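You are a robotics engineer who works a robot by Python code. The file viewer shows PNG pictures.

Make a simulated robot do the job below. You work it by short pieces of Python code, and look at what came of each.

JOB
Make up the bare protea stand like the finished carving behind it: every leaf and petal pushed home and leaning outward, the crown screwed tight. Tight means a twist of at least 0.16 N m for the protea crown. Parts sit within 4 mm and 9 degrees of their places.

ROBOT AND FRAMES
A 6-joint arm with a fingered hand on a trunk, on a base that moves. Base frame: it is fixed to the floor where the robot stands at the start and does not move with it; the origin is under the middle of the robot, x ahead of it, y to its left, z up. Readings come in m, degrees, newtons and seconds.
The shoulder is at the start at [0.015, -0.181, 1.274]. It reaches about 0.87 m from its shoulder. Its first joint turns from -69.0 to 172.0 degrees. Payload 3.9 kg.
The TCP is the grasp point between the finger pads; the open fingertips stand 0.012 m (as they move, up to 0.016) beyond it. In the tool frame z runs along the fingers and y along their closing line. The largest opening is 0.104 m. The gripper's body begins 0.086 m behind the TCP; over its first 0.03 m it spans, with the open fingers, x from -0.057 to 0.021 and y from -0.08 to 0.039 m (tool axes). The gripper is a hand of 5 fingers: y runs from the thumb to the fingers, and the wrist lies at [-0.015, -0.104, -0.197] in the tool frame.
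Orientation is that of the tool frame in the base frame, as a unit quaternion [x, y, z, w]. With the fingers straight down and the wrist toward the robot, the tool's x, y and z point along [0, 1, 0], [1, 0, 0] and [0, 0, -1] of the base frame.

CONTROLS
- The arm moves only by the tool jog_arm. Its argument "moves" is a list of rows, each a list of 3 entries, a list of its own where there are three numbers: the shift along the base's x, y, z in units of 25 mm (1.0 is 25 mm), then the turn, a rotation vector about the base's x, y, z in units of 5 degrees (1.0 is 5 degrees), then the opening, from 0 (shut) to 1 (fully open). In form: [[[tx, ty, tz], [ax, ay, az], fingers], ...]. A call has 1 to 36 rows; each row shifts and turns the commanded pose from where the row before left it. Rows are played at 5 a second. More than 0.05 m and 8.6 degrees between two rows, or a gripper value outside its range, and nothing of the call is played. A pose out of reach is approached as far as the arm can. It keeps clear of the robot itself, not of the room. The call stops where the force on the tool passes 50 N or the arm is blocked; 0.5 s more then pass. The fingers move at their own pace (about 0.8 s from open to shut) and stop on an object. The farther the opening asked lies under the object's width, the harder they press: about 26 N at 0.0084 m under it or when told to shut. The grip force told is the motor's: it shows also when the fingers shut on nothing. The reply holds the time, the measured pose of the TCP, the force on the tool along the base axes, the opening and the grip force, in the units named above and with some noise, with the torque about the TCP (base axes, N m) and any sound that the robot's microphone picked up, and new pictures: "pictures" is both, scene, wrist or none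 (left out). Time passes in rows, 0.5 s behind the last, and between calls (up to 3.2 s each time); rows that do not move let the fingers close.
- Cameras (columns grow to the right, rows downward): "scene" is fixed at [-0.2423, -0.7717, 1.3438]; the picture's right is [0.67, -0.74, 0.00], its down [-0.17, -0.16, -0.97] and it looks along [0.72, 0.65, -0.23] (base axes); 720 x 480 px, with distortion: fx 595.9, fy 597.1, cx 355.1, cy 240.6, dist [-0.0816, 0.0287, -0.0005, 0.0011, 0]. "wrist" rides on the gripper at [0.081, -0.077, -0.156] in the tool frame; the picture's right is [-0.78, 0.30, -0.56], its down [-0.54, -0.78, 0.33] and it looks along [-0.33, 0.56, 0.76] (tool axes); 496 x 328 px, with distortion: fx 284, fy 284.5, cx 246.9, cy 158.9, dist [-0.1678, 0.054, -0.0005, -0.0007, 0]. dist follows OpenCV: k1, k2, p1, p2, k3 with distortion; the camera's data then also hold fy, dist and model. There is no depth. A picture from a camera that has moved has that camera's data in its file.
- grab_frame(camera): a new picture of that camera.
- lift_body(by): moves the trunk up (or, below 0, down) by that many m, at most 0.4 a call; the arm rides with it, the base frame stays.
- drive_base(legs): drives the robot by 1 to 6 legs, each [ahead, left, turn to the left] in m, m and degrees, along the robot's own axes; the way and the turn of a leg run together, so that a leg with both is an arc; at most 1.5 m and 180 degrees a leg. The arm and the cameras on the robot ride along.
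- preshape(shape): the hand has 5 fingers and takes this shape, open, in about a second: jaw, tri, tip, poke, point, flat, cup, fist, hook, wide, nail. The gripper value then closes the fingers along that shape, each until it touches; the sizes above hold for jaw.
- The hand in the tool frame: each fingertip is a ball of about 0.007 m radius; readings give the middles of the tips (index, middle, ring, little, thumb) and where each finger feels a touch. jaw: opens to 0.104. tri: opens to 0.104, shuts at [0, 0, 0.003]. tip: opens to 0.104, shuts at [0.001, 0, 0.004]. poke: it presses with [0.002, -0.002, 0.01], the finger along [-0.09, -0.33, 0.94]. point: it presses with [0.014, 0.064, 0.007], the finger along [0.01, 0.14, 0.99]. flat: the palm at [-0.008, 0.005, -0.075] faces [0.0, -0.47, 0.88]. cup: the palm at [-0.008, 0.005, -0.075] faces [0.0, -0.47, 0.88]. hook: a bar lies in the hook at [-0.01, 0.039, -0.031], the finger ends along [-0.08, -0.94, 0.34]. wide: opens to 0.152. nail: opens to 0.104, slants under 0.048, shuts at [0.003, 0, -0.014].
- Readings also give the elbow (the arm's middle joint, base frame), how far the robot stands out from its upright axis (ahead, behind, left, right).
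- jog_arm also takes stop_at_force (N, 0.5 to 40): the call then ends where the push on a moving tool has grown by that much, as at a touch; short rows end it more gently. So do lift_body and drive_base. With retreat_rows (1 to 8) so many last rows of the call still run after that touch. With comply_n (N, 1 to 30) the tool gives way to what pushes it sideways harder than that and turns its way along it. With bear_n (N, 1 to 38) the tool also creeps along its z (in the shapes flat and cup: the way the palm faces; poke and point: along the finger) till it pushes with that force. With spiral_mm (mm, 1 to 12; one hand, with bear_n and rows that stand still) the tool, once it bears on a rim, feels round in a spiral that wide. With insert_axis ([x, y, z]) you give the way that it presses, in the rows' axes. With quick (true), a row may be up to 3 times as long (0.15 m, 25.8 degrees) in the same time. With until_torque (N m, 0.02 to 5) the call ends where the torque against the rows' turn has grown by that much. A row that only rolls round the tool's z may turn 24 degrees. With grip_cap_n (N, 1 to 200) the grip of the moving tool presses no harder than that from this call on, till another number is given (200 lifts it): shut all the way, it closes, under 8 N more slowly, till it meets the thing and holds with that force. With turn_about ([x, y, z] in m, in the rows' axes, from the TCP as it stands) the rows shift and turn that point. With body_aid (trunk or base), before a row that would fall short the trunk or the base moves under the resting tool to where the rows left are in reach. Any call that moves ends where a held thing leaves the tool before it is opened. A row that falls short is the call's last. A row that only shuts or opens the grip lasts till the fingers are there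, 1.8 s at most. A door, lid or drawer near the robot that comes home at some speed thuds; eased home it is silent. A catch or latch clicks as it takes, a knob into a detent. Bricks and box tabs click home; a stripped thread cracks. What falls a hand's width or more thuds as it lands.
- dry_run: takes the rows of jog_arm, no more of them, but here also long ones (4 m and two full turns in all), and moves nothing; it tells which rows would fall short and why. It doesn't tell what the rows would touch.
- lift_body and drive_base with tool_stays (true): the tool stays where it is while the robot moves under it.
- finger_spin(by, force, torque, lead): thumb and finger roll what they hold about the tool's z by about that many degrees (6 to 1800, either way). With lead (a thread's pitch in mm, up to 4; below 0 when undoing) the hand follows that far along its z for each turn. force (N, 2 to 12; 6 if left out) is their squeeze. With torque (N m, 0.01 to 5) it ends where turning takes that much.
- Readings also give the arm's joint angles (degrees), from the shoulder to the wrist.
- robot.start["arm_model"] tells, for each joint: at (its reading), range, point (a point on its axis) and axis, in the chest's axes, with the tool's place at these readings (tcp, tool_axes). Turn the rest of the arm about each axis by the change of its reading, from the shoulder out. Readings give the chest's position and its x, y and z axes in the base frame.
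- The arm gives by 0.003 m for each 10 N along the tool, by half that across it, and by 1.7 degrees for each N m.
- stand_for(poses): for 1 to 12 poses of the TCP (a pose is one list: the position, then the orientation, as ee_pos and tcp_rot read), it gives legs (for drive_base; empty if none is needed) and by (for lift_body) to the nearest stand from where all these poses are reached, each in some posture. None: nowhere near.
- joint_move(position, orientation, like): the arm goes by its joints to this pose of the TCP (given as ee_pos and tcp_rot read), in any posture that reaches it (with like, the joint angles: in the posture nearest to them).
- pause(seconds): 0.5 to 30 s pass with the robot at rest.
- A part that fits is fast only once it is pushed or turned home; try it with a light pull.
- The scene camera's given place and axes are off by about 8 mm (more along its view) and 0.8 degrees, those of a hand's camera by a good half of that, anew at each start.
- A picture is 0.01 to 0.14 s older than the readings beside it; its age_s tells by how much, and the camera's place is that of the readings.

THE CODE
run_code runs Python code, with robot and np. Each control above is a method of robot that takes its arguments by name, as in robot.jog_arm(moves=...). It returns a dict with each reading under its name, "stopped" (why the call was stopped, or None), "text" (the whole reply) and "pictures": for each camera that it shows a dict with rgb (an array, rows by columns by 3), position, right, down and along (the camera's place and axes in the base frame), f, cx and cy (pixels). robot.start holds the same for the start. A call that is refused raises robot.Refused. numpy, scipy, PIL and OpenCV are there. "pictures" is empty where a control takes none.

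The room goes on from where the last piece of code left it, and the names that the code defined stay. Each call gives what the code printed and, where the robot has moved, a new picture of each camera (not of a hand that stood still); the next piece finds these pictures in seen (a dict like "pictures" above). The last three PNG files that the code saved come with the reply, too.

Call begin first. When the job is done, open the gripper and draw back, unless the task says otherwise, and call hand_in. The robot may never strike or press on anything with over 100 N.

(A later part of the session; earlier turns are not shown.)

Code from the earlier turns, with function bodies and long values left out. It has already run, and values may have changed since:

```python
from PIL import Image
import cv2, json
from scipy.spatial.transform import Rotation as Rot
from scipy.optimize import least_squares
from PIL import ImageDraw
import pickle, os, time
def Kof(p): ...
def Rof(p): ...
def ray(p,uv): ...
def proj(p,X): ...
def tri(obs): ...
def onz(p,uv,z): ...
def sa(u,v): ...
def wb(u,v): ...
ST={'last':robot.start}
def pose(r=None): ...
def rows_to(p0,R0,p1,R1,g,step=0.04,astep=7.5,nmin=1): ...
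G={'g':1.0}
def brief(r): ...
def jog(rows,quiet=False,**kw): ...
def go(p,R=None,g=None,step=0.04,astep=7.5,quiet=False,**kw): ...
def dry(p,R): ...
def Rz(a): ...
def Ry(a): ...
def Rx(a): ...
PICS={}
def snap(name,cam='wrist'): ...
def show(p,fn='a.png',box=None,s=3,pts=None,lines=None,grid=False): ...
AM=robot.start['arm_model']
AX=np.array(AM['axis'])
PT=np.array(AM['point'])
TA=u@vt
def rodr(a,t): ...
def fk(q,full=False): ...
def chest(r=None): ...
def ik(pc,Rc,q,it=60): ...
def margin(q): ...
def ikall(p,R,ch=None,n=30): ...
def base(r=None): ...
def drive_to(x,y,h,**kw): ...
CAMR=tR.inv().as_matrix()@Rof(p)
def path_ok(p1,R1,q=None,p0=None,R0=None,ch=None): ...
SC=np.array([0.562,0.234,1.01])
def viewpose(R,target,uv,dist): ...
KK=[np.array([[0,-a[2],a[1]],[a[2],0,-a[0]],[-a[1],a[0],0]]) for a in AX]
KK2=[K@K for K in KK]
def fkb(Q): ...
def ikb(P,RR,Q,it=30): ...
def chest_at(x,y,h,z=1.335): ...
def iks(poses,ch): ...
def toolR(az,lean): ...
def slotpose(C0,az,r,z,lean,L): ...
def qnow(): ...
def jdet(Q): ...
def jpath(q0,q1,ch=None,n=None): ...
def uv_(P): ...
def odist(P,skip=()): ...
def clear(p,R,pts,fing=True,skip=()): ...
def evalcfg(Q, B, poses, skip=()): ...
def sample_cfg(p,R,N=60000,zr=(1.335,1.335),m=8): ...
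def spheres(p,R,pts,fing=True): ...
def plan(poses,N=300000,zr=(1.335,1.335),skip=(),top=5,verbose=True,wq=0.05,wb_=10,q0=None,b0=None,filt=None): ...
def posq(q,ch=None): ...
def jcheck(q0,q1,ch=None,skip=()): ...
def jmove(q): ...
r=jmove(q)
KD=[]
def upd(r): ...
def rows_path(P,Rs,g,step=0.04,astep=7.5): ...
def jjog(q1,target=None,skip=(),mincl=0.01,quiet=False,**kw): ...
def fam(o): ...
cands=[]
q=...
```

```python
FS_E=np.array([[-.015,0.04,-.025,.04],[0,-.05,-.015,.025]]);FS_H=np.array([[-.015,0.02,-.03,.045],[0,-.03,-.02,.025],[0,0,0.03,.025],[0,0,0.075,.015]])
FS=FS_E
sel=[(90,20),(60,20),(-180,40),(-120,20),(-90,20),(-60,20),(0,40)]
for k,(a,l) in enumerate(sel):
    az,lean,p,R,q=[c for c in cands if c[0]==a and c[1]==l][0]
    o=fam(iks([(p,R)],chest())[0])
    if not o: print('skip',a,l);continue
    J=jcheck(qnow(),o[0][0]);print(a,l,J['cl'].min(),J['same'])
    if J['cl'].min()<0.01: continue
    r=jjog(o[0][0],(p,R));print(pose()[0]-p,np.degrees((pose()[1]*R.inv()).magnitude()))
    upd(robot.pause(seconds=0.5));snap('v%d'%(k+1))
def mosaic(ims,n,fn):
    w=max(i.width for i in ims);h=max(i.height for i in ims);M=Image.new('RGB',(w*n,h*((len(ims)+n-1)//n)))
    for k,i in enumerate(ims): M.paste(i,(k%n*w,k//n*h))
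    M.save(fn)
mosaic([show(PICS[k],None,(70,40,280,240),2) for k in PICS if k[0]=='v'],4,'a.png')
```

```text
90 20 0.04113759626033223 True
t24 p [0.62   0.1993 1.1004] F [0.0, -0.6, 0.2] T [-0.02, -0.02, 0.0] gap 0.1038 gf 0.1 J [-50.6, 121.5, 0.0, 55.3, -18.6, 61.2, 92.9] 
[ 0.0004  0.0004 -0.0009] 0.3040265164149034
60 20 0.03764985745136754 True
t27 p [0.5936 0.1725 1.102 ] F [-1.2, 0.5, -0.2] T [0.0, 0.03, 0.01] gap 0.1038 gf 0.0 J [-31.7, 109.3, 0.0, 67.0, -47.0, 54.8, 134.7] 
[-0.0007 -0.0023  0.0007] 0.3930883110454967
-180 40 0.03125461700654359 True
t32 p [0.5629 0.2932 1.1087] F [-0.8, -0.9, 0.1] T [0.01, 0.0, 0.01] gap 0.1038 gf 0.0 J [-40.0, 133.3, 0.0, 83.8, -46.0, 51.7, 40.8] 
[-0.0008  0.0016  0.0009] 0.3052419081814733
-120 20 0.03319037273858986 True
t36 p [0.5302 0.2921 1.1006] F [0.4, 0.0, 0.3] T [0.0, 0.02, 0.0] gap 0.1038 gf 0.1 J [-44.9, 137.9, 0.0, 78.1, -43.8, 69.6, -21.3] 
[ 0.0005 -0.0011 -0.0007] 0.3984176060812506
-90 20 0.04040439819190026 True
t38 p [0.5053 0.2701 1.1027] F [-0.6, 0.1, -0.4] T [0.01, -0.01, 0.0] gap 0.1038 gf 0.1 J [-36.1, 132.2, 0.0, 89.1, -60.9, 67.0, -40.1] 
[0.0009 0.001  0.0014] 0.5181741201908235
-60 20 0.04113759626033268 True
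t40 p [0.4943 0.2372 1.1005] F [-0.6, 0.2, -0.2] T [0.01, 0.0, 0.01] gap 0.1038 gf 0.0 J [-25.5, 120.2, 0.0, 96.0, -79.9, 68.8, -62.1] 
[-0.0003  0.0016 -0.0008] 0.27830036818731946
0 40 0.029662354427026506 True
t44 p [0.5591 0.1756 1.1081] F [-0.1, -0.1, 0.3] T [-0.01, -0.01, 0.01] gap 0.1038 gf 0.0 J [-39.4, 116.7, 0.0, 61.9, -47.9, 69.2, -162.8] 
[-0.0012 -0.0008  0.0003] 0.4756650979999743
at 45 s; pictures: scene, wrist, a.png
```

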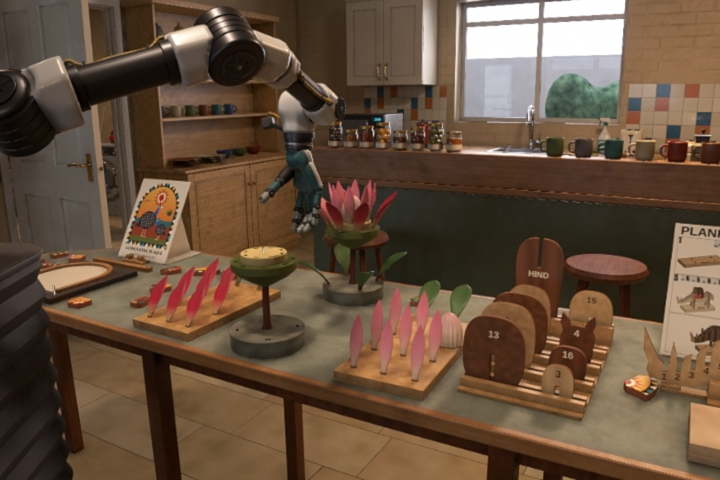

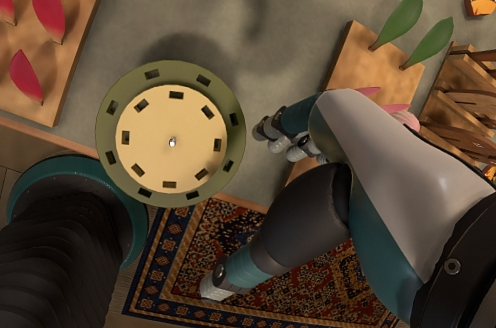

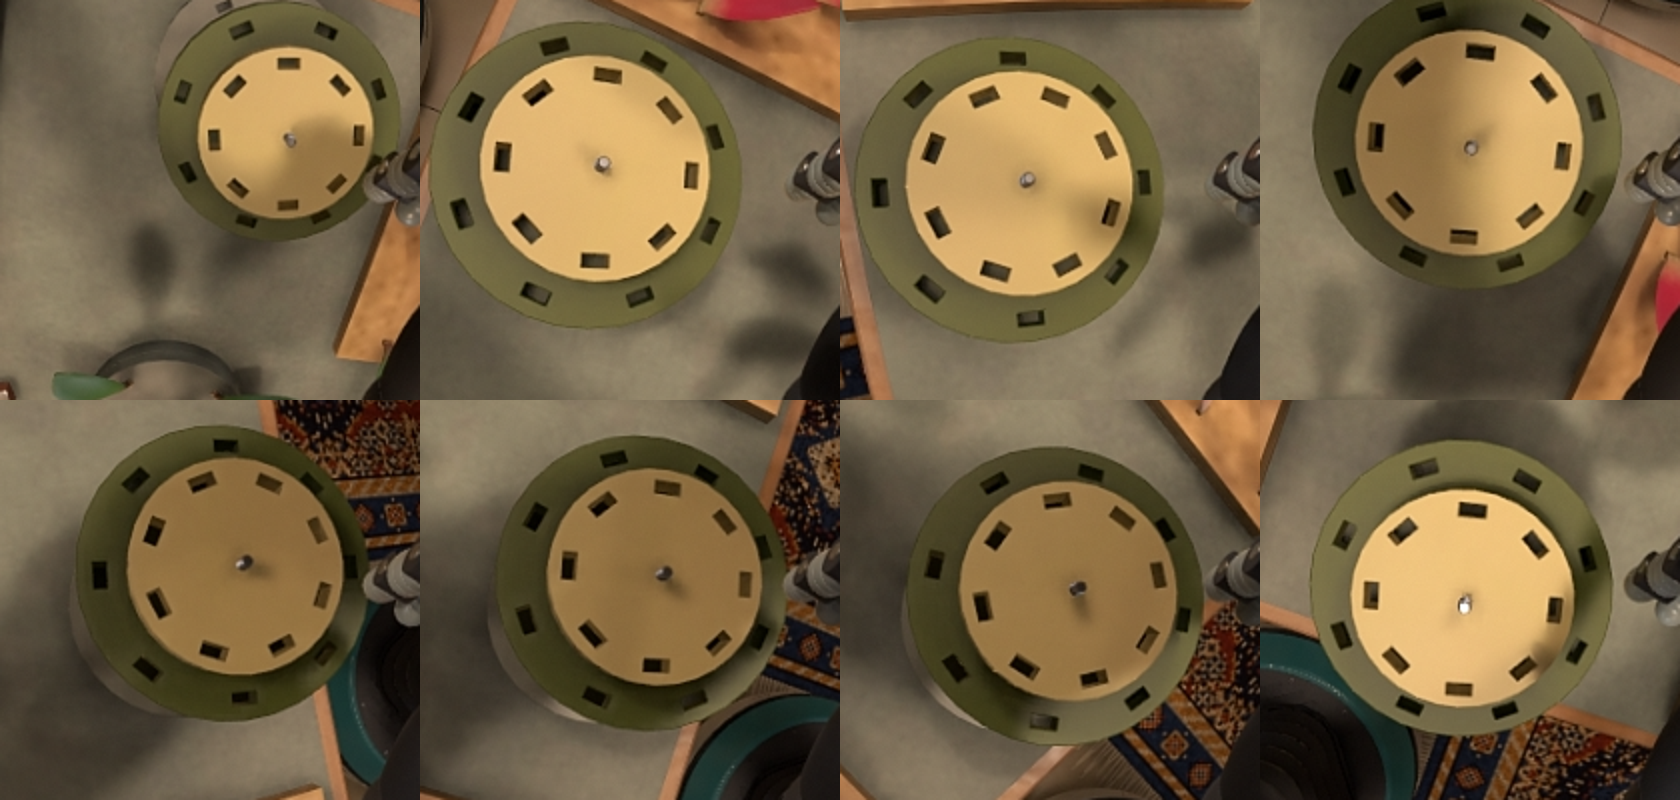

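```python
from scipy import ndimage as ndi
VK=[k for k in PICS if k[0]=='v']
for k in VK+['w2','w3']:
    p=PICS[k];tp,tR=p['tcp'];print(k,tR.inv().apply(p['position']-tp),np.degrees(Rot.from_matrix(CAMR.T@tR.inv().as_matrix()@Rof(p)).as_rotvec()))
def blobs(p,box):
    x0,y0,x1,y1=box;s=4
    im=cv2.resize(p['rgb'][y0:y1,x0:x1].astype(np.float32).sum(2),None,fx=s,fy=s,interpolation=cv2.INTER_CUBIC)
    bg=cv2.morphologyEx(im,cv2.MORPH_CLOSE,cv2.getStructuringElement(cv2.MORPH_ELLIPSE,(45,45)))
    m=im<0.80*bg;L,n=ndi.label(m);out=[]
    for i in range(1,n+1):
        yy,xx=np.nonzero(L==i);a=len(xx)/s/s
        if 30<a<170:
            ev=np.linalg.eigvalsh(np.cov(xx,yy))
            if 1.5<ev[1]/ev[0]<7 and a*s*s/(12*np.sqrt(ev[0]*ev[1]))>0.9: out.append([x0+(xx.mean()+.5)/s-.5,y0+(yy.mean()+.5)/s-.5])
    return np.array(out)
BL={k:blobs(PICS[k],(70,30,280,240)) for k in VK}
for k in VK:
    X=np.array([onz(PICS[k],b,1.01) for b in BL[k]])-SC
    X=X[np.hypot(X[:,0],X[:,1])<0.055];c=X.mean(0);Y=X-c
    print(k,len(BL[k]),len(X),c,np.hypot(Y[:,0],Y[:,1]).mean(),np.sort(np.degrees(np.arctan2(Y[:,1],Y[:,0]))).round(0))
mosaic([show(PICS[k],None,(70,40,280,240),2,pts=BL[k]) for k in VK],4,'a.png')
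```

```text
v0 [ 0.0819 -0.0762 -0.1557] [-0.0765  0.1389 -0.0692]
v1 [ 0.0808 -0.0781 -0.1544] [-0.0291  0.1008  0.0765]
v2 [ 0.0809 -0.0768 -0.1549] [ 0.0232 -0.0846  0.0127]
v3 [ 0.0829 -0.0776 -0.1546] [0.1162 0.106  0.0217]
v4 [ 0.0821 -0.0777 -0.1542] [ 0.0458  0.0501 -0.1003]
v5 [ 0.0793 -0.0783 -0.1539] [-0.0708  0.1408  0.0972]
v6 [ 0.0806 -0.076  -0.1555] [0.1325 0.0583 0.0757]
v7 [ 0.0804 -0.078  -0.1551] [ 0.023  -0.0066 -0.0631]
w2 [ 0.0808 -0.0787 -0.1548] [-0.1366  0.0609  0.1511]
w3 [ 0.0817 -0.0782 -0.1543] [0. 0. 0.]
v0 15 6 [0.0043 0.0006 0.    ] 0.03497308811797992 [-95. -51. -11.  43. 111. 148.]
v1 16 9 [0.008  0.0041 0.    ] 0.040844241485172544 [-130.  -96.  -63.  -40.    3.   56.   73.  108.  142.]
v2 15 9 [0.0017 0.0021 0.    ] 0.04412440129346774 [-159. -122.  -79.  -51.  -22.   42.   64.   92.  132.]
v3 15 8 [0.0034 0.0091 0.    ] 0.03712533884187343 [-91. -59. -21.   2.  62. 116. 128. 158.]
v4 12 9 [0.0042 0.0046 0.    ] 0.04158377709000388 [-171.  -86.  -53.  -13.    1.   50.  103.  115.  156.]
v5 13 9 [0.007  0.0076 0.    ] 0.0415582240688367 [-171.  -86.  -53.  -12.   -1.   52.  102.  116.  156.]
v6 16 9 [0.0011 0.0055 0.    ] 0.04378461473639369 [-173. -138.  -74.  -39.    6.   46.   73.  104.  142.]
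v7 16 7 [-0.0049  0.0038  0.    ] 0.042076588557147576 [-146.  -66.  -24.   22.   74.  125.  172.]
at 45 s; pictures: a.png
```

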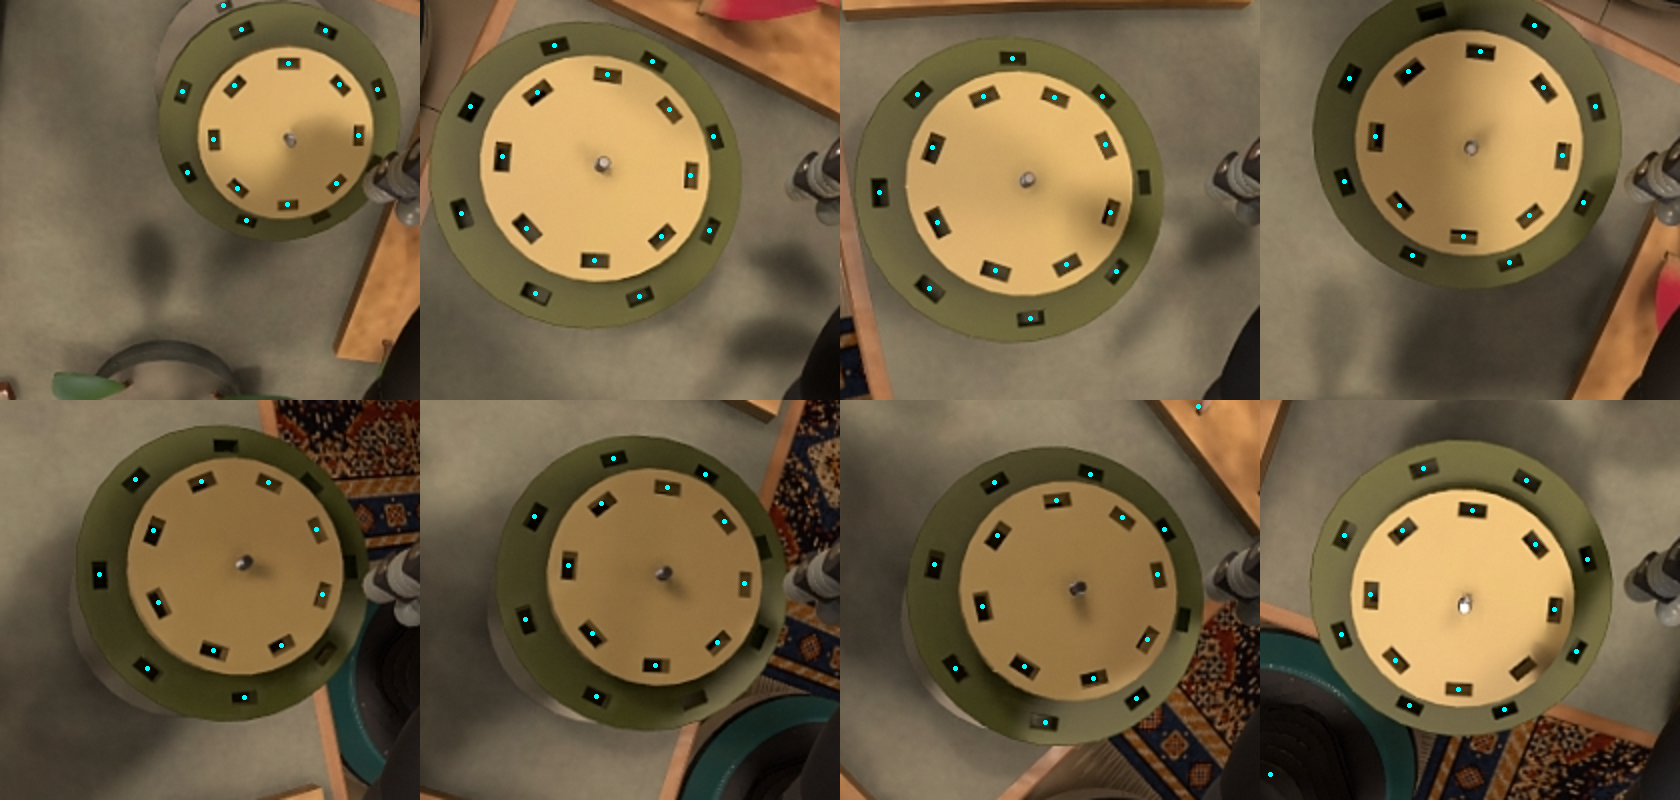

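```python
CAMp=np.mean([PICS[k]['tcp'][1].inv().apply(PICS[k]['position']-PICS[k]['tcp'][0]) for k in VK],0)
CAMR=Rot.from_matrix([PICS[k]['tcp'][1].inv().as_matrix()@Rof(PICS[k]) for k in VK]).mean().as_matrix()
def corr(p,x,mode='cam'):
    q=dict(p)
    if mode=='cam': R=Rof(p);t=p['position']
    else: R=p['tcp'][1].as_matrix()@CAMR;t=p['tcp'][0]+p['tcp'][1].apply(CAMp)
    q['position']=t+R@x[:3];R=R@Rot.from_rotvec(x[3:6]).as_matrix();q['right'],q['down'],q['along']=R.T
    return q
def ringpts(m):
    cx,cy,zi,zo,ri,ro,ph=m
    a=np.radians(ph+45*np.arange(8));b=a+np.radians(22.5)
    return np.r_[np.c_[cx+ri*np.cos(a),cy+ri*np.sin(a),np.full(8,zi)],np.c_[cx+ro*np.cos(b),cy+ro*np.sin(b),np.full(8,zo)]]
def res(x,mode,ks):
    X=ringpts(x[6:13]);o=[]
    for k in ks:
        U=proj(corr(PICS[k],x[:6],mode),X);D=BL[k][:,None]-U[None];j=np.linalg.norm(D,axis=2).argmin(1)
        o.append(np.clip(D[np.arange(len(j)),j],-12,12).ravel())
    return o
best=None
for ph in (0,10,20,30,40):
    x0=np.r_[np.zeros(6),0.563,0.238,1.01,0.995,0.04,0.06,ph]
    s=least_squares(lambda x:np.r_[np.concatenate(res(x,'cam',VK)),x[:3]/0.005*.3,x[3:6]/0.01*.3],x0,loss='soft_l1',f_scale=0.5,x_scale=np.r_[[.001]*12,1])
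    print(ph,s.cost,s.x)
    if best is None or s.cost<best.cost:best=s
for mode in ('cam','tcp'):
    s=least_squares(lambda x:np.r_[np.concatenate(res(x,mode,VK)),x[:3]/0.005*.3,x[3:6]/0.01*.3],best.x,loss='cauchy',f_scale=0.5,x_scale=np.r_[[.001]*12,1])
    print(mode,s.cost,s.x)
    for k,r_ in zip(VK,res(s.x,mode,VK)):
        r_=r_.reshape(-1,2);r_=r_[np.abs(r_).max(1)<4];print('  ',k,r_.mean(0).round(2),r_.std(0).round(2))
```

```text
0 655.2384467628153 [-0.0347 -0.0127  0.0262 -0.0074  0.0879 -0.2057  0.5579  0.2314  0.9779  0.9784  0.0522  0.0501  7.4203]
10 690.0399535020229 [-0.0082  0.0012  0.0307 -0.0035 -0.0195 -0.0117  0.5592  0.24    0.9872  0.9942  0.0424  0.054   7.186 ]
20 664.4932064072996 [-0.0084 -0.0191  0.0048 -0.0653  0.0353 -0.1487  0.5544  0.237   1.0132  1.0126  0.0478  0.0522 25.5675]
30 781.9293079142028 [ 0.0004 -0.0006  0.0006 -0.0002  0.0002 -0.0003  0.5698  0.2406  1.0092  0.9992  0.0431  0.0624 28.7096]
40 642.6063235770825 [ 0.0319  0.0321 -0.0012  0.0329 -0.0507  0.0029  0.5494  0.2279  1.0153  1.0162  0.0453  0.0599 50.7764]
cam 122.93645714463491 [ 0.0319  0.0321 -0.0012  0.0329 -0.0507  0.0029  0.5494  0.2279  1.0153  1.0162  0.0453  0.0599 50.7764]
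   v0 [ 1.35 -0.39] [2.5  1.07]
   v1 [ 1.02 -2.66] [0. 0.]
code22:30: RuntimeWarning: Mean of empty slice.
  r_=r_.reshape(-1,2);r_=r_[np.abs(r_).max(1)<4];print('  ',k,r_.mean(0).round(2),r_.std(0).round(2))
numpy/_core/_methods.py:136: RuntimeWarning: invalid value encountered in divide
  ret = um.true_divide(
numpy/_core/_methods.py:222: RuntimeWarning: Degrees of freedom <= 0 for slice
  ret = _var(a, axis=axis, dtype=dtype, out=out, ddof=ddof,
numpy/_core/_methods.py:180: RuntimeWarning: invalid value encountered in divide
  arrmean = um.true_divide(arrmean, div, out=arrmean,
numpy/_core/_methods.py:211: RuntimeWarning: invalid value encountered in divide
  ret = um.true_divide(
   v2 [nan nan] [nan nan]
   v3 [1.09 2.9 ] [1.61 1.09]
   v4 [-0.31  3.89] [0. 0.]
   v5 [-0.04 -1.32] [0. 0.]
   v6 [2.84 0.98] [0.15 1.13]
   v7 [3.01 3.1 ] [0. 0.]
tcp 121.24155548909079 [ 0.0644  0.0401 -0.0298  0.0372 -0.1142 -0.0089  0.5475  0.227   1.02    1.0176  0.0509  0.0685 52.2721]
   v0 [0.8  0.33] [1.64 0.35]
   v1 [ 1.9  -0.15] [1.81 3.48]
   v2 [-0.56 -1.86] [0. 0.]
   v3 [1.56 0.61] [1.18 2.74]
   v4 [nan nan] [nan nan]
   v5 [3.06 0.85] [0.26 1.08]
   v6 [1.05 3.02] [0.47 0.64]
   v7 [0.97 2.18] [0.87 0.17]
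at 45 s; pictures: none, as the robot has not moved
```

```python
LAB={}
for k in VK:
    im=PICS[k]['rgb'].astype(float);lab=[]
    for b in BL[k]:
        ring=np.array([im[int(round(b[1]+7*np.sin(t))),int(round(b[0]+7*np.cos(t)))] for t in np.linspace(0,6.28,16)])
        c=np.median(ring[:,0]/ring[:,1]);lab.append(0 if c>1.17 else 1)
    lab=np.array(lab);LAB[k]=lab
    X=np.array([onz(PICS[k],b,1.01) for b in BL[k][lab==0]]);X=X[np.linalg.norm(X-SC,axis=1)<0.08]
    A=np.c_[2*X[:,:2],np.ones(len(X))];s=np.linalg.lstsq(A,(X[:,:2]**2).sum(1),rcond=None)[0];c=s[:2];Y=X[:,:2]-c
    print(k,len(X),c,np.hypot(*Y.T).mean().round(4),np.sort(np.degrees(np.arctan2(Y[:,1],Y[:,0]))).round(0),PICS[k]['position'])
```

```text
v0 8 [0.542 0.226] 0.0423 [-151. -106.  -61.  -16.   29.   74.  119.  164.] [0.4902 0.1393 1.3288]
v1 8 [0.5453 0.2365] 0.043 [-151. -106.  -61.  -16.   29.   74.  119.  164.] [0.5397 0.1803 1.2725]
v2 8 [0.5503 0.2369] 0.043 [-151. -106.  -61.  -16.   29.   74.  119.  164.] [0.513  0.1957 1.2736]
v3 8 [0.5434 0.223 ] 0.0427 [-151. -106.  -61.  -16.   29.   74.  119.  164.] [0.5221 0.2101 1.2765]
v4 8 [0.5493 0.218 ] 0.043 [-151. -106.  -61.  -16.   29.   74.  119.  164.] [0.6103 0.2681 1.2727]
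v5 8 [0.5526 0.2205] 0.043 [-151. -106.  -61.  -16.   29.   74.  119.  164.] [0.5846 0.2917 1.274 ]
v6 8 [0.5584 0.2219] 0.043 [-151. -106.  -61.  -16.   29.   74.  119.  164.] [0.556  0.2936 1.2725]
v7 7 [0.5554 0.232 ] 0.0427 [-151.  -61.  -16.   29.   74.  119.  164.] [0.5995 0.2554 1.2772]
at 45 s; pictures: none, as the robot has not moved
```

```python
MATCH={}
for k in VK:
    X=np.array([onz(PICS[k],b,1.01) for b in BL[k][LAB[k]==0]]);X=X[np.linalg.norm(X-SC,axis=1)<0.08]
    A=np.c_[2*X[:,:2],np.ones(len(X))];c=np.linalg.lstsq(A,(X[:,:2]**2).sum(1),rcond=None)[0][:2]
    U=proj(PICS[k],ringpts([c[0],c[1],1.01,0.995,0.043,0.064,29]));D=np.linalg.norm(BL[k][:,None]-U[None],axis=2);j=D.argmin(1);ok=D.min(1)<6
    MATCH[k]=(BL[k][ok],j[ok])
def res(x,mode,ks):
    X=ringpts(x[6:13]);return [(MATCH[k][0]-proj(corr(PICS[k],x[:6],mode),X[MATCH[k][1]])).ravel() for k in ks]
x0=np.r_[np.zeros(6),0.55,0.227,1.01,0.995,0.043,0.064,29]
for mode in ('tcp','cam'):
    s=least_squares(lambda x:np.r_[np.concatenate(res(x,mode,VK)),x[:3]/0.003*.3,x[3:6]/0.008*.3],x0,loss='soft_l1',f_scale=0.5,x_scale=np.r_[[.001]*12,1])
    print(mode,s.cost,s.x)
    for k,r_ in zip(VK,res(s.x,mode,VK)):
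        r_=r_.reshape(-1,2);print('  ',k,len(r_),r_.mean(0).round(2),r_.std(0).round(2))
```

```text
tcp 36.22982596491917 [ 0.0025  0.0075 -0.0029 -0.0036 -0.0053 -0.0053  0.5497  0.2284  1.0164  0.9989  0.0424  0.0636 29.1329]
   v0 14 [ 0.06 -0.02] [0.12 0.11]
   v1 16 [-0.43 -0.65] [0.11 0.07]
   v2 15 [0.18 1.49] [0.08 0.09]
   v3 15 [0.47 0.59] [0.08 0.1 ]
   v4 12 [ 0.91 -0.85] [0.12 0.12]
   v5 13 [-0.88 -1.2 ] [0.11 0.07]
   v6 15 [-0.83  0.35] [0.24 0.2 ]
   v7 15 [0.27 0.07] [0.13 0.1 ]
cam 22.183866086479863 [ 0.0018  0.0059  0.0057 -0.0085 -0.0111  0.0041  0.55    0.2279  1.0165  0.9998  0.041   0.0615 28.5357]
   v0 14 [ 0.16 -0.09] [0.12 0.14]
   v1 16 [ 0.24 -0.24] [0.19 0.09]
   v2 15 [0.12 0.32] [0.13 0.08]
   v3 15 [-0.07 -0.29] [0.1  0.11]
   v4 12 [-0.42 -0.06] [0.1  0.14]
   v5 13 [0.11 2.13] [0.17 0.08]
   v6 15 [-0.14 -0.93] [0.21 0.23]
   v7 15 [-0.11  0.41] [0.2  0.11]
at 45 s; pictures: none, as the robot has not moved
```

```python
for i in range(8):
    r=upd(robot.pause(seconds=0.5));p=snap('tmp');b=blobs(p,(70,30,280,240))
    D=np.linalg.norm(MATCH['v7'][0][:,None]-b[None],axis=2);j=D.argmin(1);k=D.min(1)<4
    print(r['time_s'],r['ee_pos'],r['tcp_rot'],p['position'],p['along'],(b[j]-MATCH['v7'][0])[k].mean(0).round(2),r['joint angles'],r['chest position'],r['ft_force'])
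```

```text
45.1 [0.5591, 0.1756, 1.108] [0.667, 0.662, -0.241, -0.242] [0.5994 0.2554 1.2771] [-0.0658 -0.3318 -0.941 ] [-0.08 -0.04] [-39.5, 116.7, 0.0, 61.8, -47.9, 69.2, -162.8] [-0.1025, 0.2667, 1.3359] [0.0, -0.5, 0.1]
45.6 [0.5591, 0.1756, 1.1081] [0.667, 0.662, -0.241, -0.243] [0.5994 0.2554 1.2772] [-0.0657 -0.3319 -0.941 ] [-0.05 -0.01] [-39.5, 116.7, 0.0, 61.8, -47.9, 69.2, -162.8] [-0.1025, 0.2667, 1.3359] [-0.3, -0.8, 0.0]
46.1 [0.5591, 0.1756, 1.1081] [0.667, 0.662, -0.241, -0.243] [0.5994 0.2554 1.2772] [-0.0656 -0.3318 -0.941 ] [-0.03  0.  ] [-39.5, 116.7, 0.0, 61.8, -47.9, 69.2, -162.8] [-0.1025, 0.2667, 1.3359] [0.0, 0.7, -0.4]
46.6 [0.5591, 0.1756, 1.1081] [0.667, 0.662, -0.241, -0.243] [0.5994 0.2554 1.2772] [-0.0657 -0.3318 -0.941 ] [-0.04 -0.  ] [-39.5, 116.7, 0.0, 61.8, -47.9, 69.2, -162.8] [-0.1025, 0.2667, 1.3359] [0.2, -0.1, -0.3]
47.1 [0.5591, 0.1756, 1.1081] [0.667, 0.662, -0.241, -0.243] [0.5994 0.2554 1.2772] [-0.0657 -0.3318 -0.941 ] [-0.03 -0.01] [-39.5, 116.7, 0.0, 61.8, -47.9, 69.2, -162.8] [-0.1025, 0.2667, 1.3359] [0.5, 0.0, 0.1]
47.6 [0.5591, 0.1756, 1.1081] [0.667, 0.662, -0.241, -0.243] [0.5994 0.2554 1.2772] [-0.0657 -0.3318 -0.941 ] [-0.05 -0.02] [-39.5, 116.7, 0.0, 61.8, -47.9, 69.2, -162.8] [-0.1025, 0.2667, 1.3359] [-0.5, -0.2, -0.4]
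48.1 [0.5591, 0.1756, 1.1081] [0.667, 0.662, -0.241, -0.243] [0.5994 0.2554 1.2772] [-0.0657 -0.3318 -0.941 ] [-0.04 -0.02] [-39.5, 116.7, 0.0, 61.8, -47.9, 69.2, -162.8] [-0.1025, 0.2667, 1.3359] [0.0, 0.5, 0.1]
48.6 [0.5591, 0.1756, 1.1081] [0.667, 0.662, -0.241, -0.243] [0.5994 0.2554 1.2772] [-0.0657 -0.3318 -0.941 ] [-0.04 -0.02] [-39.5, 116.7, 0.0, 61.8, -47.9, 69.2, -162.8] [-0.1025, 0.2667, 1.3359] [0.2, 1.1, -0.4]
at 49 s; pictures: scene, wrist
```

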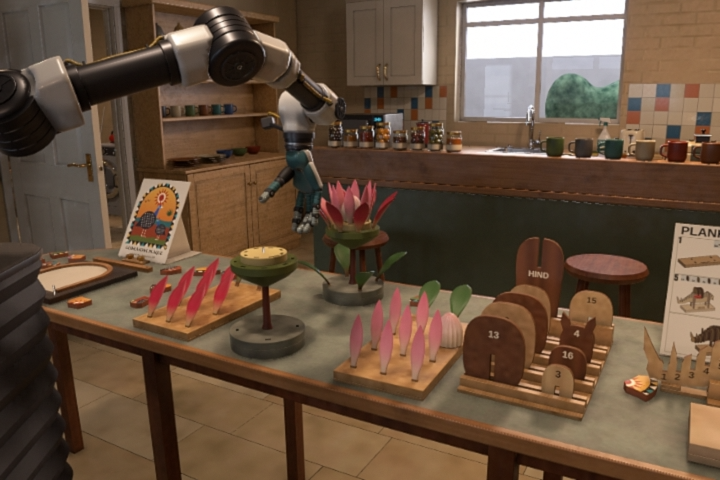

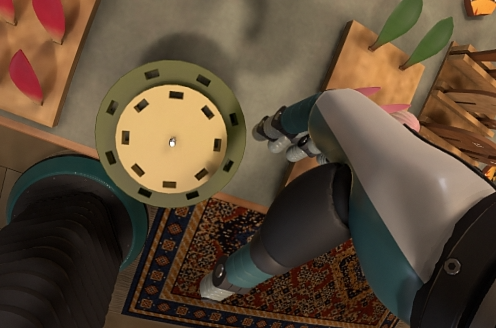

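```python
ks=VK+['w1','w2','w3']
A=np.vstack([np.c_[PICS[k]['tcp'][1].as_matrix(),np.eye(3)] for k in ks]);b=np.concatenate([PICS[k]['position']-PICS[k]['tcp'][0] for k in ks])
s_=np.linalg.lstsq(A,b,rcond=None)[0];print(s_,((A@s_-b).reshape(-1,3)*1000).round(1))
for k in ks: print(k,((PICS[k]['position']-PICS[k]['tcp'][0]-PICS[k]['tcp'][1].apply([0.081,-0.077,-0.156]))*1000).round(1),PICS[k]['age_s'])
# free pose per view
xs=s.x.copy()
def res2(x):
    X=ringpts(np.r_[0,0,0,x[:3],0]);o=[]
    for i,k in enumerate(VK):
        q=dict(PICS[k]);R=Rot.from_rotvec(x[3+6*i:6+6*i]).as_matrix();q['right'],q['down'],q['along']=R.T;q['position']=x[6+6*i:9+6*i]
        o.append((MATCH[k][0]-proj(q,X[MATCH[k][1]])).ravel())
    return np.r_[np.concatenate(o),(x[1]-0.042)*1e4]
x0=[-0.017,0.042,0.063]
for k in VK:
    q=corr(PICS[k],xs[:6]);Z=Rz(-xs[12]);x0+=list((Z*Rot.from_matrix(Rof(q))).as_rotvec())+list(Z.apply(q['position']-xs[6:9]))
s2=least_squares(res2,x0);print(s2.x[:3],s2.fun.std())
for i,k in enumerate(VK):
    R=Rot.from_matrix(Rof(PICS[k]));Rm=Rz(29)*Rot.from_rotvec(s2.x[3+6*i:6+6*i])
    print(k,np.degrees((R.inv()*Rm).as_rotvec()).round(2), np.linalg.norm(s2.x[6+6*i:9+6*i]), np.linalg.norm(PICS[k]['position']-xs[6:9]))
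```

```text
[ 0.0812 -0.0779 -0.1559 -0.0002 -0.0004 -0.0012] [[ 1.  -0.1  0.2]
 [-0.5  0.3  0.1]
 [-0.8 -0.9  0.1]
 [-0.7  1.3 -0. ]
 [-1.1 -0.2  0.4]
 [ 1.8 -1.4  0.5]
 [-0.5  1.4 -0.2]
 [ 0.4  0.4 -0.7]
 [ 0.  -0.6 -0.6]
 [ 0.1  0.4 -0.2]
 [ 0.3 -0.6  0.3]]
v0 [-0.4 -0.7 -0.9] 0.092
v1 [ 0.2 -1.6 -1.1] 0.08
v2 [-0.  -0.2 -1.1] 0.075
v3 [ 1.4 -1.9 -0.7] 0.091
v4 [ 1.6  0.6 -1.5] 0.093
v5 [-1.7  1.9 -1.6] 0.086
v6 [ 0.  -0.9 -0.8] 0.08
v7 [-1.4 -0.6 -0.1] 0.078
w1 [-1.1 -0.1 -0.9] 0.075
w2 [-1.1 -1.3 -1.2] 0.077
w3 [-1.3 -0.3 -1.7] 0.085
[-0.0169  0.042   0.0629] 0.09542053695341109
v0 [-0.37 -0.19 -0.1 ] 0.33193543621161137 0.33007106188905083
v1 [-0.16 -0.04 -0.12] 0.2623927707749349 0.2605669116092897
v2 [-0.07 -0.17 -0.11] 0.2633854806139064 0.26171374260679936
v3 [-0.21 -0.39 -0.11] 0.2633647092778763 0.26207118974938476
v4 [-0.31 -0.34 -0.12] 0.2682574219577002 0.26620891778115097
v5 [-0.12 -0.16 -0.15] 0.2692628814409107 0.26748904234872684
v6 [ 0.13 -0.36 -0.01] 0.2656723048868993 0.26432333675739966
v7 [-0.38 -0.09 -0.22] 0.26717515572096 0.2667374928452928
at 49 s; pictures: none, as the robot has not moved
```

```python
def posed(p,Rm,t):
    q=dict(p);q['right'],q['down'],q['along']=Rm.T;q['position']=np.array(t);return q
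def rectify(p,O,ex,ey,w,h,res=0.0001):
    xs_=np.arange(-w/2,w/2,res);ys_=np.arange(h/2,-h/2,-res);X,Y=np.meshgrid(xs_,ys_)
    U=proj(p,(np.array(O)+X[...,None]*np.array(ex)+Y[...,None]*np.array(ey)).reshape(-1,3)).reshape(*X.shape,2).astype(np.float32)
    return cv2.remap(p['rgb'],U[...,0],U[...,1],cv2.INTER_CUBIC)
VP={k:posed(PICS[k],Rot.from_rotvec(s2.x[3+6*i:6+6*i]).as_matrix(),s2.x[6+6*i:9+6*i]) for i,k in enumerate(VK)}
XR=ringpts([0,0,0,-0.0169,0.042,0.0629,0])
for ring in (0,1):
    items=[]
    for k in VK[1:]:
        for j in range(8):
            P=XR[ring*8+j];er=np.r_[P[:2],0];er/=np.linalg.norm(er);et=np.array([er[1],-er[0],0]);d=VP[k]['position']-P
            items.append((np.degrees(np.arctan2(d@er,d[2])),np.degrees(np.arctan2(d@et,d[2])),rectify(VP[k],P,et,er,0.02,0.014)))
    items.sort(key=lambda a:a[0]);ims=[]
    for a,b,im in items:
        I=Image.fromarray(np.clip(im*(1.2 if ring==0 else 2.0),0,255).astype(np.uint8));ImageDraw.Draw(I).text((2,2),'%.0f %.0f'%(a,b),fill=(0,255,255));ims.append(I)
    mosaic(ims,8,'ab'[ring]+'.png')
    m=np.mean([it[2].astype(float).sum(2)/np.median(it[2].astype(float).sum(2)) for it in items],0)
    print(m[60:80].mean(0)[::5].round(2));print(m[:,70:130].mean(1)[::5].round(2))
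```

```text
[1.02 1.02 1.02 1.02 1.05 1.07 1.03 0.82 0.5  0.3  0.25 0.28 0.3  0.3  0.29 0.29 0.28 0.28 0.27 0.28 0.28 0.28 0.28 0.28 0.28 0.29 0.3  0.3  0.3  0.29 0.27
 0.31 0.51 0.81 1.02 1.07 1.05 1.02 1.02 1.02]
[1.03 1.02 1.01 1.02 1.04 1.06 1.02 0.82 0.52 0.32 0.28 0.29 0.29 0.29 0.28 0.27 0.26 0.24 0.22 0.27 0.48 0.82 1.05 1.09 1.06 1.04 1.03 1.03]
[1.1  1.1  1.1  1.11 1.14 1.14 1.03 0.76 0.45 0.27 0.24 0.25 0.27 0.29 0.3  0.31 0.31 0.3  0.3  0.31 0.31 0.31 0.31 0.31 0.31 0.31 0.31 0.31 0.31 0.3  0.29
 0.31 0.47 0.76 1.02 1.14 1.15 1.12 1.1  1.1 ]
[1.19 1.18 1.17 1.19 1.21 1.19 1.06 0.76 0.44 0.28 0.26 0.28 0.3  0.31 0.31 0.31 0.31 0.29 0.28 0.33 0.49 0.76 1.01 1.15 1.2  1.23 1.28 1.34]
at 49 s; pictures: a.png, b.png
```

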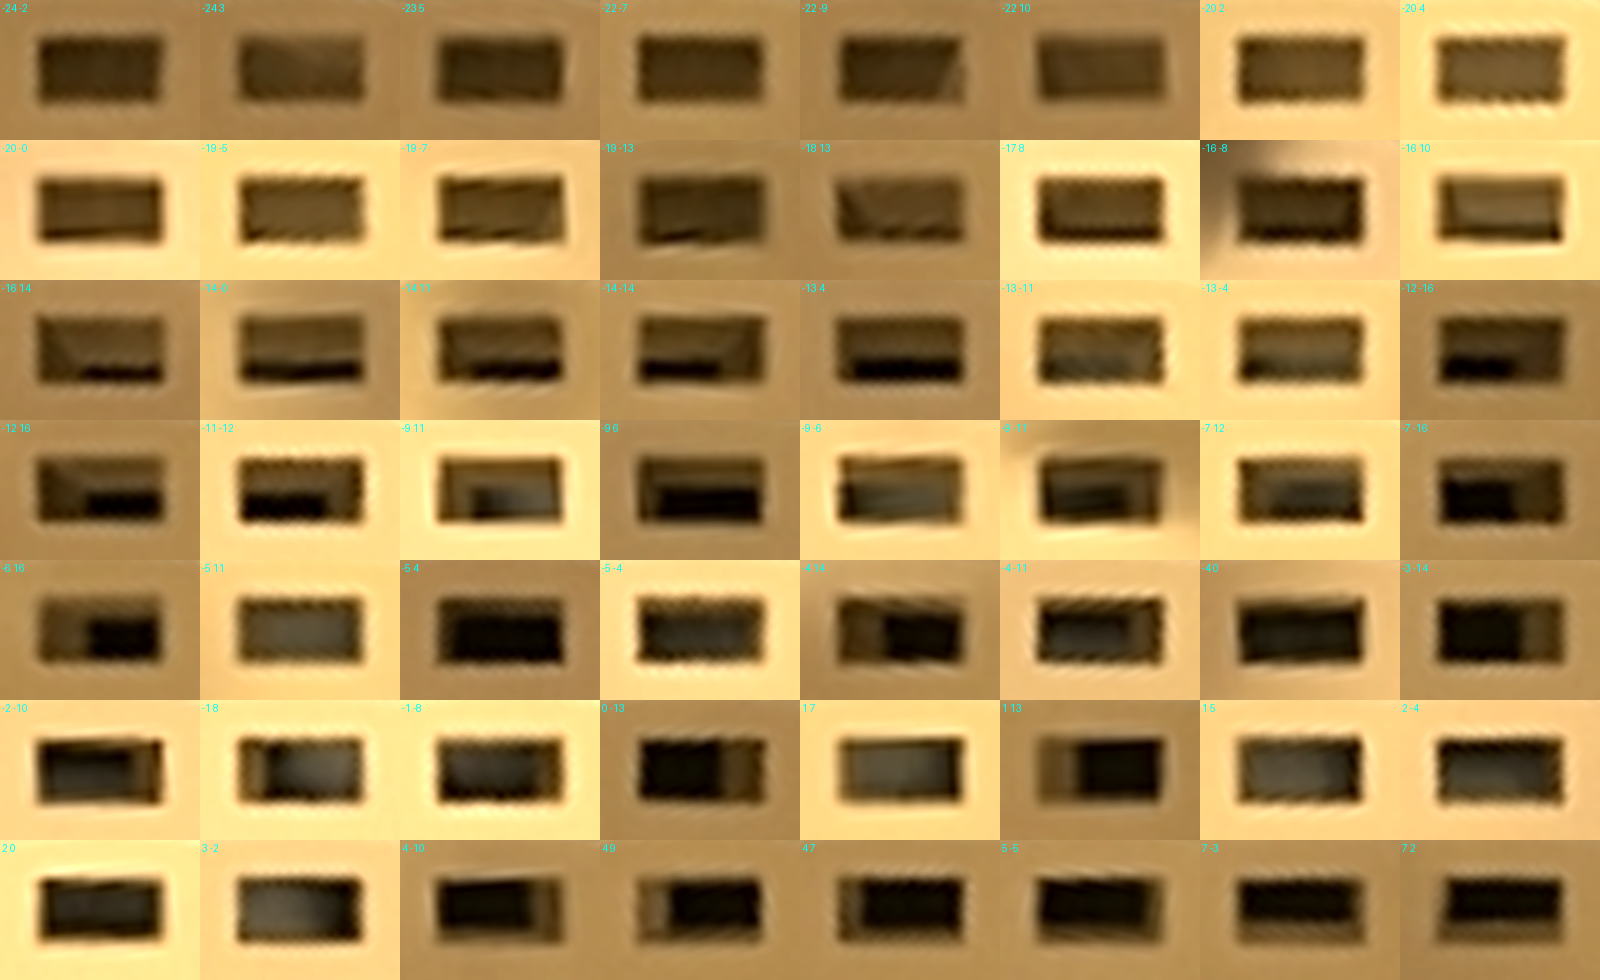

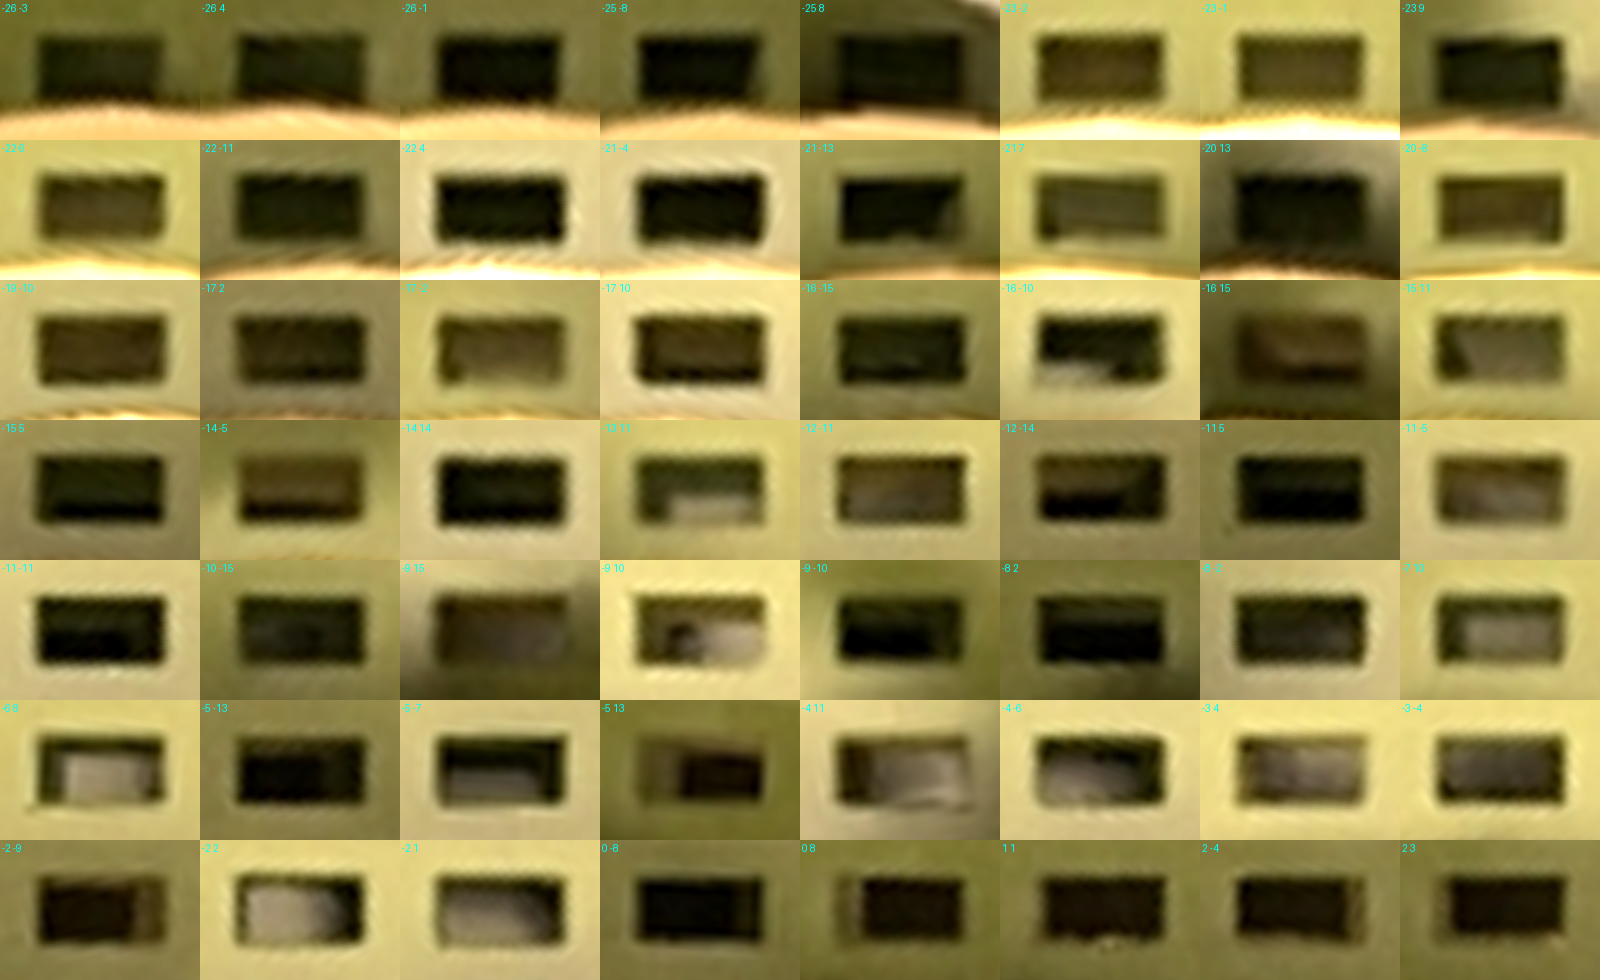

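```python
SC=np.array([0.550,0.228,1.0164]);XC=np.array([0.002,0.0065,0.002,-0.0035,-0.004,-0.002])
AM0=pickle.loads(pickle.dumps((AX,PT,TA,AM['tcp'])))
def setmodel(x):
    global AX,PT,TA,KK,KK2
    AX0_,PT0,TA0,tcp0=AM0;Rc=Rot.from_rotvec(x[:3]).as_matrix()
    AX=AX0_@Rc.T;PT=PT0@Rc.T+x[3:6];TA=Rc@TA0@Rot.from_rotvec(x[9:12]).as_matrix();AM['tcp']=list(Rc@(np.array(tcp0)+TA0@x[6:9])+x[3:6])
    KK=[np.array([[0,-a[2],a[1]],[a[2],0,-a[0]],[-a[1],a[0],0]]) for a in AX];KK2=[K@K for K in KK]
KD.append((np.array(robot.start['joint angles'],float),chest(robot.start),pose(robot.start)))
def kres(x):
    setmodel(x);o=[]
    for q,ch,(p,R) in KD:
        p2,R2=posq(q,ch);o+=list(p2-p)+list(0.2*(R2*R.inv()).as_rotvec())
    return np.array(o)
print(np.abs(kres(np.zeros(12))).max());sk=least_squares(kres,np.zeros(12));print(sk.x,(kres(sk.x).reshape(-1,6)*1000).round(1)[::2])
_,R00,AX0,_=fk(np.zeros(7),True)
Ez=AX0[3]/np.linalg.norm(AX0[3]);Ey=AX0[4]-Ez*(Ez@AX0[4]);Ey/=np.linalg.norm(Ey);EB=np.array([np.cross(Ey,Ez),Ey,Ez]).T
b=base();print(Rz(-b[2]).apply(chest()[0]-[b[0],b[1],0]))
```

```text
0.030976110393746703
[-0.0127 -0.009  -0.0033 -0.0098  0.0184  0.0012 -0.0124  0.0098  0.0082  0.0006 -0.0015 -0.0023] [[ 0.5 -0.8  0.4  0.  -0.4 -0.2]
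 [ 0.4 -0.4 -0.7 -0.1 -0.1 -0.4]
 [-0.5  1.8 -0.2  0.1  0.3  0.1]
 [ 0.5 -0.6 -0.3  0.   0.4 -0.5]
 [ 0.4  0.6 -0.3  0.2  0.3  0.3]
 [-0.3  0.9 -0.   0.2  0.4 -0.3]
 [-0.6 -1.1 -0.1 -0.2  0.3 -0.3]
 [ 0.2 -0.7  0.2 -0.1  0.2  0.2]
 [ 0.2 -0.6  0.2  0.2 -0.1  0.1]
 [ 0.2 -0.6  0.2  0.2 -0.1  0.1]
 [ 0.2 -0.6  0.2  0.2 -0.1  0.1]
 [ 0.2 -0.6  0.2  0.2 -0.1  0.1]]
[-0.0297 -0.0031  1.3359]
at 49 s; pictures: none, as the robot has not moved
```

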